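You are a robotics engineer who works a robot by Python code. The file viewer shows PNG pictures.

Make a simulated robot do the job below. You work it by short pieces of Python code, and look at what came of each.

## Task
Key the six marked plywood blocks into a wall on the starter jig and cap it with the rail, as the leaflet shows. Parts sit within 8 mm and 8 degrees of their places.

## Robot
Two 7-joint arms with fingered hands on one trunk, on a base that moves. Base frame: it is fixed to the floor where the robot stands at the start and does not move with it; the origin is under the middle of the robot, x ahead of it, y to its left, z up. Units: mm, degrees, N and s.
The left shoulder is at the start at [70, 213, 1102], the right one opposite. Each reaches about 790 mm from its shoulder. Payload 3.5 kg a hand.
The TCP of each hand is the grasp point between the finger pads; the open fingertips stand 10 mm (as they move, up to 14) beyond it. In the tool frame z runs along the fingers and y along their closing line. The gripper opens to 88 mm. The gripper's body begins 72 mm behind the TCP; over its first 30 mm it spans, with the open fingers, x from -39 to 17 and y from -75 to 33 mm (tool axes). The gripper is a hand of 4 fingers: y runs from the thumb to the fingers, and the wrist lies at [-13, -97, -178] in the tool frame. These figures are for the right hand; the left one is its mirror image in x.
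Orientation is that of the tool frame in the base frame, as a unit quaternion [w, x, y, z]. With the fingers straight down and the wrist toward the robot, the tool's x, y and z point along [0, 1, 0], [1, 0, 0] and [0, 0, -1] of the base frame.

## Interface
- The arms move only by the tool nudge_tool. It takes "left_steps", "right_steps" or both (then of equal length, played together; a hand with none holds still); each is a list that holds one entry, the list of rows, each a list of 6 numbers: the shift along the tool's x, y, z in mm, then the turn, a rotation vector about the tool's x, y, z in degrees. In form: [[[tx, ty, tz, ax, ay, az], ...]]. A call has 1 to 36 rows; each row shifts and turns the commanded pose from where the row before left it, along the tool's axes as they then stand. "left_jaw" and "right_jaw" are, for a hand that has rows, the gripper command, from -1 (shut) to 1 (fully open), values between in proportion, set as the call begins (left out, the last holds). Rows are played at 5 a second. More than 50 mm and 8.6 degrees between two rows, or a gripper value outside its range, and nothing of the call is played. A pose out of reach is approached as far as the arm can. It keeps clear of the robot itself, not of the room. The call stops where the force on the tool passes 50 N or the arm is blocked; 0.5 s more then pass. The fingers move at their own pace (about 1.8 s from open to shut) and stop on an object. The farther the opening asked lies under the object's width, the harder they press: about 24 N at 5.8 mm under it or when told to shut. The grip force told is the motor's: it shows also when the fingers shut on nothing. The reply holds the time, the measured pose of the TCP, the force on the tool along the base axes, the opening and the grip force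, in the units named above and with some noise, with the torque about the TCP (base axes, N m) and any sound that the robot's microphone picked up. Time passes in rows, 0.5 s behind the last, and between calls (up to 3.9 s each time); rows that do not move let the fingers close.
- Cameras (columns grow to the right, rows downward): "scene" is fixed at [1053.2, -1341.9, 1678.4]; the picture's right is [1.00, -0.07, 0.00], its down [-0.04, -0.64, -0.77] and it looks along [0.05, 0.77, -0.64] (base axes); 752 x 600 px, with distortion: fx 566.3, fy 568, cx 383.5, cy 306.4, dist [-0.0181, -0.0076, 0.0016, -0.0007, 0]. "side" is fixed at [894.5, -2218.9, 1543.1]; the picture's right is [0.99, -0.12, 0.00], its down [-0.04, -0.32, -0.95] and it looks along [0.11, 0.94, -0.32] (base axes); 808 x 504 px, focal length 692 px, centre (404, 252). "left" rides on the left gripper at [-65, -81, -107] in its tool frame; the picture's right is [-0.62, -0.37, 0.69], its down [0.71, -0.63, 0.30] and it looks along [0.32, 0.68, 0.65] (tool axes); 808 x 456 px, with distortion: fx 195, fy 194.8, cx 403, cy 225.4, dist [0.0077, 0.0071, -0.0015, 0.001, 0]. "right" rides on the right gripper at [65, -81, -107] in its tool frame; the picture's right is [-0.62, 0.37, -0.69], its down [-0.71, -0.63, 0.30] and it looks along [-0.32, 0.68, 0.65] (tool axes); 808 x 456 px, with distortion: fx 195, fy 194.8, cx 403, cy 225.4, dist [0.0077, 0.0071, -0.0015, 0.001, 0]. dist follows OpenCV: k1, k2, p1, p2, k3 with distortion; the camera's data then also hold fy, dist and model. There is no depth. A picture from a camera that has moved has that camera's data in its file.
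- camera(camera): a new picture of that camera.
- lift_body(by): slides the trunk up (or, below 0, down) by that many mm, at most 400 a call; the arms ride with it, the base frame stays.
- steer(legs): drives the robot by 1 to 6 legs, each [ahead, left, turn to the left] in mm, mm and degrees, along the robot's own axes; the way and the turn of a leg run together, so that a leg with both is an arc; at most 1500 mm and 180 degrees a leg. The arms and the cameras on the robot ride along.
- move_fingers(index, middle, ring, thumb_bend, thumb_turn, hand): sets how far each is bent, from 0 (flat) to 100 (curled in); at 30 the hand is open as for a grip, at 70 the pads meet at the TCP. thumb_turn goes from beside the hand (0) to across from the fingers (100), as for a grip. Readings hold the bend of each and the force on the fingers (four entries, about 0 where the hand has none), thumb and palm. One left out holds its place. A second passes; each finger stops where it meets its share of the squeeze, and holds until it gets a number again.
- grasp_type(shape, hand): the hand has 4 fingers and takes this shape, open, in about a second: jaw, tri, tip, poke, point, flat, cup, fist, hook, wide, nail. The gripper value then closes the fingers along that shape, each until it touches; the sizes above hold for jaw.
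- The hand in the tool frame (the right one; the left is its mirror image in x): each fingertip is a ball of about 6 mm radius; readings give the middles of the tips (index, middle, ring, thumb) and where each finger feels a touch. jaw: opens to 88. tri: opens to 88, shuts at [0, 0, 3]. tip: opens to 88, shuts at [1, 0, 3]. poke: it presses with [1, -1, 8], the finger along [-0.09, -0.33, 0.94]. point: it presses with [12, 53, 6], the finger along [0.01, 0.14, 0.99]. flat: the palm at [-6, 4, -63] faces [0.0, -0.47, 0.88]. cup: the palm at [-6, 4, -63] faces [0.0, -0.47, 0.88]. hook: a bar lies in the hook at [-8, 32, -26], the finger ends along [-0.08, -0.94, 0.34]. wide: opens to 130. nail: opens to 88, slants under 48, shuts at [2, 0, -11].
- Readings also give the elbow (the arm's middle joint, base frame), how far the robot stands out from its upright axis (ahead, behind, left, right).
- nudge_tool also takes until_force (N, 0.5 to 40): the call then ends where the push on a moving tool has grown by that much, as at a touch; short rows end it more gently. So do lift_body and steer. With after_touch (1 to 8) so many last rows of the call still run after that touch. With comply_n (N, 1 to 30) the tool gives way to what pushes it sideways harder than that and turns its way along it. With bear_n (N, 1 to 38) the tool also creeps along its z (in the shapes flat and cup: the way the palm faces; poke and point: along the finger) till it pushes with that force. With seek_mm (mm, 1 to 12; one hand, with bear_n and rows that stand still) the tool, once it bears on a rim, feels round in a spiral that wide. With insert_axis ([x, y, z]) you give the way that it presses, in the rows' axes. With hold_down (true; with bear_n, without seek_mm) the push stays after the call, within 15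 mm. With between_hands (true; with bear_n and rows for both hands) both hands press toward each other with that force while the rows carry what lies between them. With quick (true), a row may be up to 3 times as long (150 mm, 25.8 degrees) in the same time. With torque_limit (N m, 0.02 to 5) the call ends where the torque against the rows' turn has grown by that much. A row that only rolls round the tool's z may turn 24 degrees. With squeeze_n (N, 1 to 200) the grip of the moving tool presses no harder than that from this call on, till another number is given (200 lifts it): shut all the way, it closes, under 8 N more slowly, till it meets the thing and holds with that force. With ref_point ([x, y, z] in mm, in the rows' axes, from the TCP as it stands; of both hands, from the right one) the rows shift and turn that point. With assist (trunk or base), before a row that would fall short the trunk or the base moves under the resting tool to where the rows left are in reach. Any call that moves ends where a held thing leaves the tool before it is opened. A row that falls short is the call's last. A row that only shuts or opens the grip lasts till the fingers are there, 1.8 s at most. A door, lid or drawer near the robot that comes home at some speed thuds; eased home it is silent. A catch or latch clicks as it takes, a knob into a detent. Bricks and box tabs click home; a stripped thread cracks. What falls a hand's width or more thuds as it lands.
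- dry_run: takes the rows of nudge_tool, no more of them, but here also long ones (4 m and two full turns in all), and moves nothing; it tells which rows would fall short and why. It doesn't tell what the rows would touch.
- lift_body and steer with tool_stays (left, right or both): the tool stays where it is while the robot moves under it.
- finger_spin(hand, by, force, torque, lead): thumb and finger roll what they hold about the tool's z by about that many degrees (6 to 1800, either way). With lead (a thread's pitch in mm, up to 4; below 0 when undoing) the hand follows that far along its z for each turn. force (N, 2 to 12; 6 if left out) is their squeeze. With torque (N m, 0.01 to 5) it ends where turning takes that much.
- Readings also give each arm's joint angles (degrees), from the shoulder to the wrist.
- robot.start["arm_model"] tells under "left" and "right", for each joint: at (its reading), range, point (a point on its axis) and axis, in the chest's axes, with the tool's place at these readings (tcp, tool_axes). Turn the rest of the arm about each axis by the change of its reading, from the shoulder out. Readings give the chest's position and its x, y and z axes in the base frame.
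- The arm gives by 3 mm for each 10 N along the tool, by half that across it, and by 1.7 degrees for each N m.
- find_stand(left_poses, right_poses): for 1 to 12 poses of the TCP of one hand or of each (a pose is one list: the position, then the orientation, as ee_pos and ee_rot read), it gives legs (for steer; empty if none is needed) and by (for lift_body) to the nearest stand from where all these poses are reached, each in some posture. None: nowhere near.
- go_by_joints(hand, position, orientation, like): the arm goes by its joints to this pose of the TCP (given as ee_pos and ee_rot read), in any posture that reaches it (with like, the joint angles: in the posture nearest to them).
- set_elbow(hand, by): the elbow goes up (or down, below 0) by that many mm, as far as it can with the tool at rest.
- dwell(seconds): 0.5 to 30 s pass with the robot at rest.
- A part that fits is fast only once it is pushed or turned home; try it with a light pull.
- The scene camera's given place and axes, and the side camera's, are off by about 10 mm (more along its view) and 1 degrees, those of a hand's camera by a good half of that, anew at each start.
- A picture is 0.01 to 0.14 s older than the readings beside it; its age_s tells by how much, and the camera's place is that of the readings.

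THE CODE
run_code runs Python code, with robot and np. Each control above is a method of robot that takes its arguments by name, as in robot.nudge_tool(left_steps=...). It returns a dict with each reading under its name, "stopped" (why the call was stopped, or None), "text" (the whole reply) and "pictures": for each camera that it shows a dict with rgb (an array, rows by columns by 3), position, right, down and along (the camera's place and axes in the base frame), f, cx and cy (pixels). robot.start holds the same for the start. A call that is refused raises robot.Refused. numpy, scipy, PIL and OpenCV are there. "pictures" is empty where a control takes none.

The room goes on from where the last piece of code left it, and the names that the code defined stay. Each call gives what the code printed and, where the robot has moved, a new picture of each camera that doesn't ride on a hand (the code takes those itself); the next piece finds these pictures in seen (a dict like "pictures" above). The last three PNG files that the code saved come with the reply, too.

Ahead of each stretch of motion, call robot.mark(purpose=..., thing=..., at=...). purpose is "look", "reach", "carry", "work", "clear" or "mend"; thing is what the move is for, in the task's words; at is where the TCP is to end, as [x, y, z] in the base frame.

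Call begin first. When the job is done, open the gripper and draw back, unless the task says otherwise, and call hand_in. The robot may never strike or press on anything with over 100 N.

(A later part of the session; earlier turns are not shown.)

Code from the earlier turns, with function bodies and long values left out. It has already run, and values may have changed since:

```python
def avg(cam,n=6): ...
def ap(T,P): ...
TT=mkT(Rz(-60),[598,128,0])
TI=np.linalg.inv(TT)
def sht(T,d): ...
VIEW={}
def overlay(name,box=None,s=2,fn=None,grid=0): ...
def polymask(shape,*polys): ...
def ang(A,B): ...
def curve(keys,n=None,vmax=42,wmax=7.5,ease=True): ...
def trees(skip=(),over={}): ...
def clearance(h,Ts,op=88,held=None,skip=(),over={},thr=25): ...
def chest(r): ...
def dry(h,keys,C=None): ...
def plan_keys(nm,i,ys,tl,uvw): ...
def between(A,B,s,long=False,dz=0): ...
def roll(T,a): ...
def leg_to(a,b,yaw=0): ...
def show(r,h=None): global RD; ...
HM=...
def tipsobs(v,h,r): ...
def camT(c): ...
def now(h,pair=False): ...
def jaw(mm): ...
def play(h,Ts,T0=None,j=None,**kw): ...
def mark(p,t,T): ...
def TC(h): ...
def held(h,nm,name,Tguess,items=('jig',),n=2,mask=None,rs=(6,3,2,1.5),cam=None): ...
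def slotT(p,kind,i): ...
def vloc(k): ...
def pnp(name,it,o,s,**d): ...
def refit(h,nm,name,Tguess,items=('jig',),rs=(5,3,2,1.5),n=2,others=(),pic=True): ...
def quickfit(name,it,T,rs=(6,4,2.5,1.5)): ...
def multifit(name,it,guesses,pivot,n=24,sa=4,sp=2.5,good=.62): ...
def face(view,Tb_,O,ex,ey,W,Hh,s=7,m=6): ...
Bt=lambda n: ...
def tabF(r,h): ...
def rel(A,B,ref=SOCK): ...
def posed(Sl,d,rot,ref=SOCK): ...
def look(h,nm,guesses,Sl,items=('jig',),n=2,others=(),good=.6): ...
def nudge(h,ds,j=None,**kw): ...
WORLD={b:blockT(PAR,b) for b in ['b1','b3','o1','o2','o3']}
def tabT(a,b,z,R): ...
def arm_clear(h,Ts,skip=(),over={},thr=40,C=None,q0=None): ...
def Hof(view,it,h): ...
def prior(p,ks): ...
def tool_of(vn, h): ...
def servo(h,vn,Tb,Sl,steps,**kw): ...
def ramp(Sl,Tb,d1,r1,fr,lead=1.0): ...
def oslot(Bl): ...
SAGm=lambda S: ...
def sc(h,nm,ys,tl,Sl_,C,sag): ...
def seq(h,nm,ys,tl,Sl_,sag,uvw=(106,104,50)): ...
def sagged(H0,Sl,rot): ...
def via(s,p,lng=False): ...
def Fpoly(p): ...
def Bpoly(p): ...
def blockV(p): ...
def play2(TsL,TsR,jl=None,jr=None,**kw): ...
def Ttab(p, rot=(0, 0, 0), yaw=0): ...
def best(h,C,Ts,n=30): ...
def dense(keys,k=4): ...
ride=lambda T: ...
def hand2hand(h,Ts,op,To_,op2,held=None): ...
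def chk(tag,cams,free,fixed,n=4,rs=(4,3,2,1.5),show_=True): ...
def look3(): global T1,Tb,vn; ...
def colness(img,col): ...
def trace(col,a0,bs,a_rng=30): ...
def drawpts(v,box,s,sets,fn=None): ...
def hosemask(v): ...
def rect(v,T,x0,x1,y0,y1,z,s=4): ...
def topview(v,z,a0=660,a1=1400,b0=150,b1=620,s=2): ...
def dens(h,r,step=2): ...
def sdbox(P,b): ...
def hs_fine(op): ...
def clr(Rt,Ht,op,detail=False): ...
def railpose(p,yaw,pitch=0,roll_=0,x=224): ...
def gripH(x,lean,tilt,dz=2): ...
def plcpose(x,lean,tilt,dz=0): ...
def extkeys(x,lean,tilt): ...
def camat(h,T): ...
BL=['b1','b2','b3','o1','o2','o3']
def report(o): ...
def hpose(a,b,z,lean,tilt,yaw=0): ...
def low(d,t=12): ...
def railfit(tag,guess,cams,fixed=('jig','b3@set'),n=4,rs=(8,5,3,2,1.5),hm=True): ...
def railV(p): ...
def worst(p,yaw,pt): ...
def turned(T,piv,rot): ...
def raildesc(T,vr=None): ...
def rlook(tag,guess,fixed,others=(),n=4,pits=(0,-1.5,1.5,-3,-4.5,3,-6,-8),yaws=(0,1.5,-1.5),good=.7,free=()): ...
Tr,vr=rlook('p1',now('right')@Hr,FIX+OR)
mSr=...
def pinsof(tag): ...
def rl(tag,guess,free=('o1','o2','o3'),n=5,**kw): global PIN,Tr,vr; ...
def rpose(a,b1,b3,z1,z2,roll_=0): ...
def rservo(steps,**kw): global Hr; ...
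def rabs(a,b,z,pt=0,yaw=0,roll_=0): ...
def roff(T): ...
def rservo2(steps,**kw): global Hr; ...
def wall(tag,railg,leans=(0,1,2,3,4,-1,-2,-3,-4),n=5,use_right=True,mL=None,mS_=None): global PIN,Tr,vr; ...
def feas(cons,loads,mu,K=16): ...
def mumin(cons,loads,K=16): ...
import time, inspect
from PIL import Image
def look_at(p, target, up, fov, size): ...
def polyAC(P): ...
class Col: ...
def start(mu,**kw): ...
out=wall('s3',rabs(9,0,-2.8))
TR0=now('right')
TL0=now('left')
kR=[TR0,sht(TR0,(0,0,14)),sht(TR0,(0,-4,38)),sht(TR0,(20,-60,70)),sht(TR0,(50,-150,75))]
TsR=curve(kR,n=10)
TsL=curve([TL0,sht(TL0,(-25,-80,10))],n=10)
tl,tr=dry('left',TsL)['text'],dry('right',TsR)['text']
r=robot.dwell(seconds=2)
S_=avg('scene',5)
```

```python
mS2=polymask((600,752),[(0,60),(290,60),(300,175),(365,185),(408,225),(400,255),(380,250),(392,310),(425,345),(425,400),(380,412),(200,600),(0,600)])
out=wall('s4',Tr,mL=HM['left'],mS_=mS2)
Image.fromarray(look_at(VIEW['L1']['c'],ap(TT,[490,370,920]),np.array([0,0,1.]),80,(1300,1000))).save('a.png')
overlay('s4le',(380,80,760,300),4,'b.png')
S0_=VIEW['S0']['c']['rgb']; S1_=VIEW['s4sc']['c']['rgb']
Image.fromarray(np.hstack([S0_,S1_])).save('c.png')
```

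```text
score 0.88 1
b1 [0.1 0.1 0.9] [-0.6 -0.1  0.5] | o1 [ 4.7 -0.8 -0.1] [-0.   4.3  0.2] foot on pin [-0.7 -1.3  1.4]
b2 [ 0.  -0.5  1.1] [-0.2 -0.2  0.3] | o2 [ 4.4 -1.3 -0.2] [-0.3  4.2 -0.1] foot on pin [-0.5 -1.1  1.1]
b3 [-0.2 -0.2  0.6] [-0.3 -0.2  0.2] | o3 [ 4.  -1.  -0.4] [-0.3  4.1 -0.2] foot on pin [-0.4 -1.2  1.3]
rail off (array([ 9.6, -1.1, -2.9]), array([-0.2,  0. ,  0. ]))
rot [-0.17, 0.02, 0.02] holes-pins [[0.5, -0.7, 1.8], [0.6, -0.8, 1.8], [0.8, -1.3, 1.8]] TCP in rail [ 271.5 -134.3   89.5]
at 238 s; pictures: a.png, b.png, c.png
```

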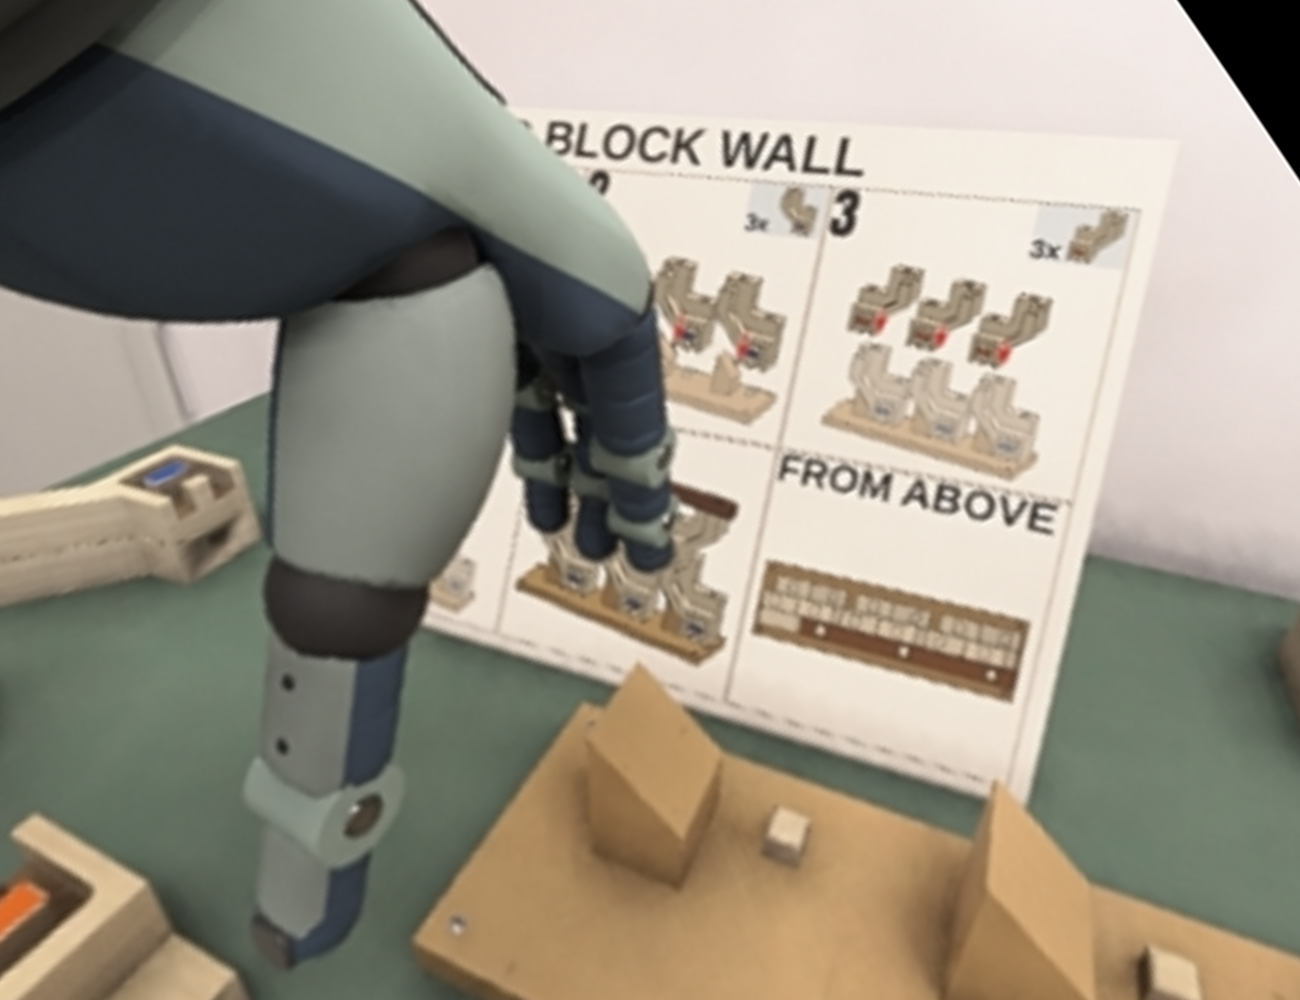

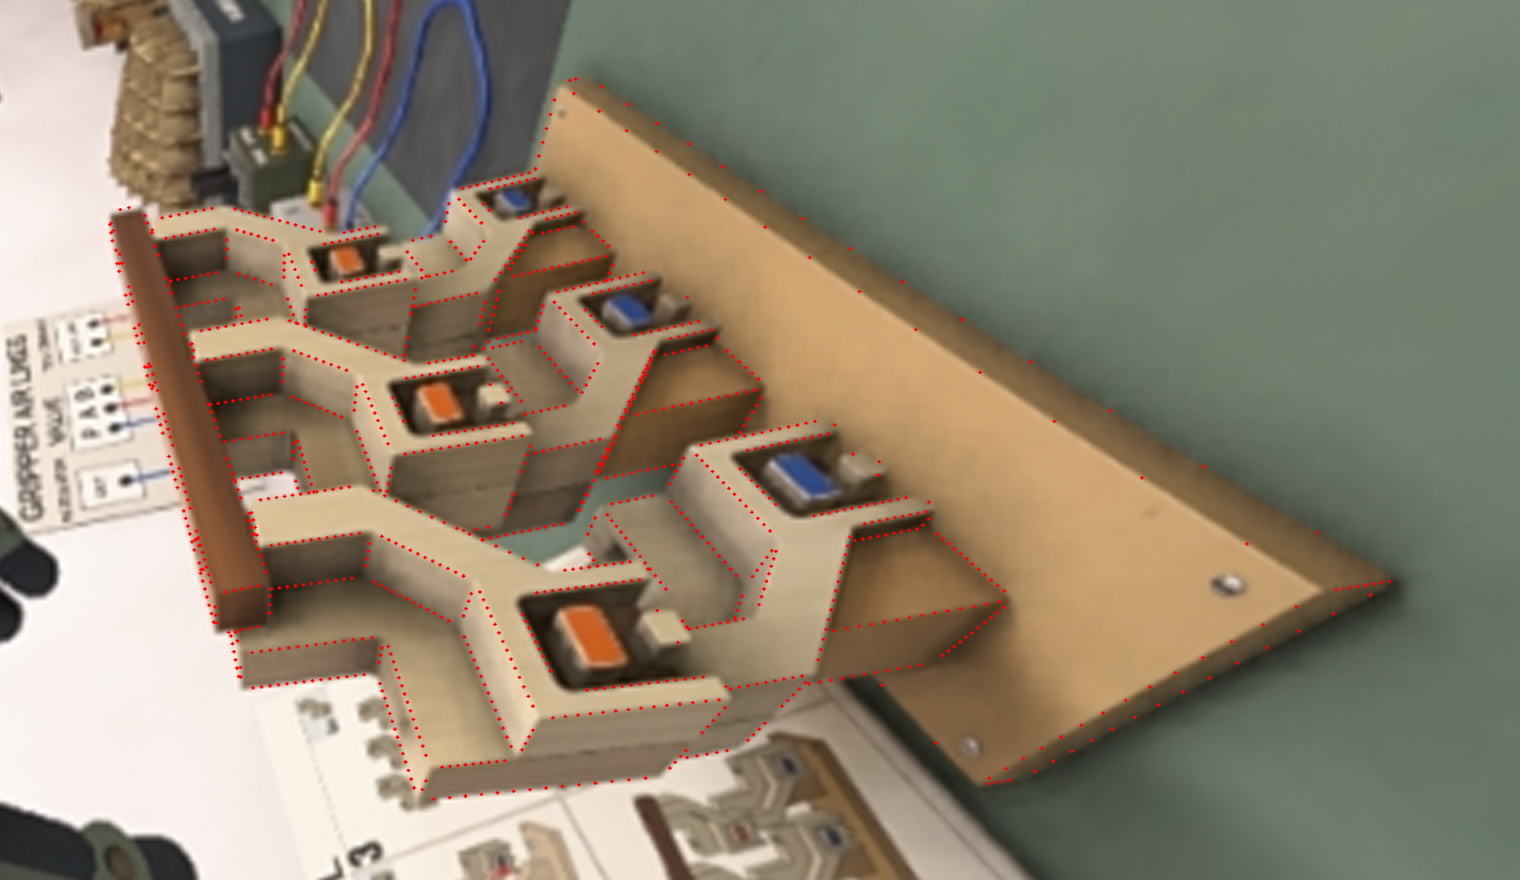

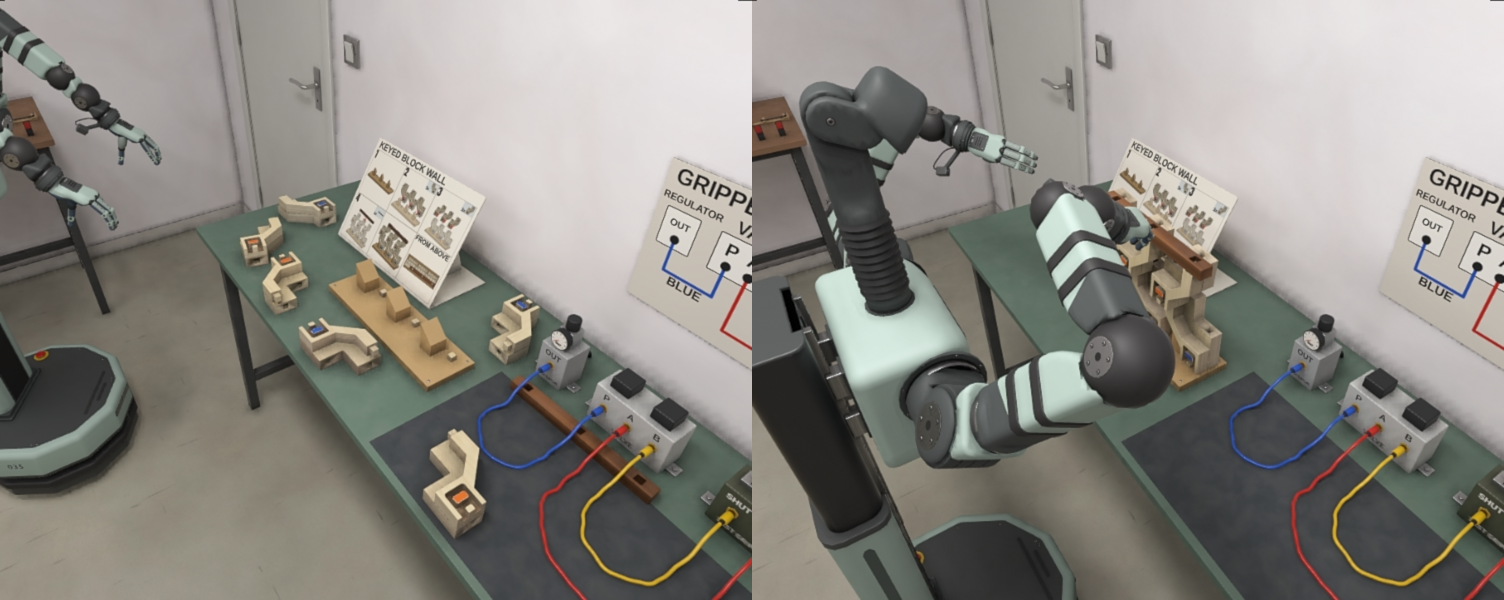

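Request:
hand_in()

```text
Handed in.
```

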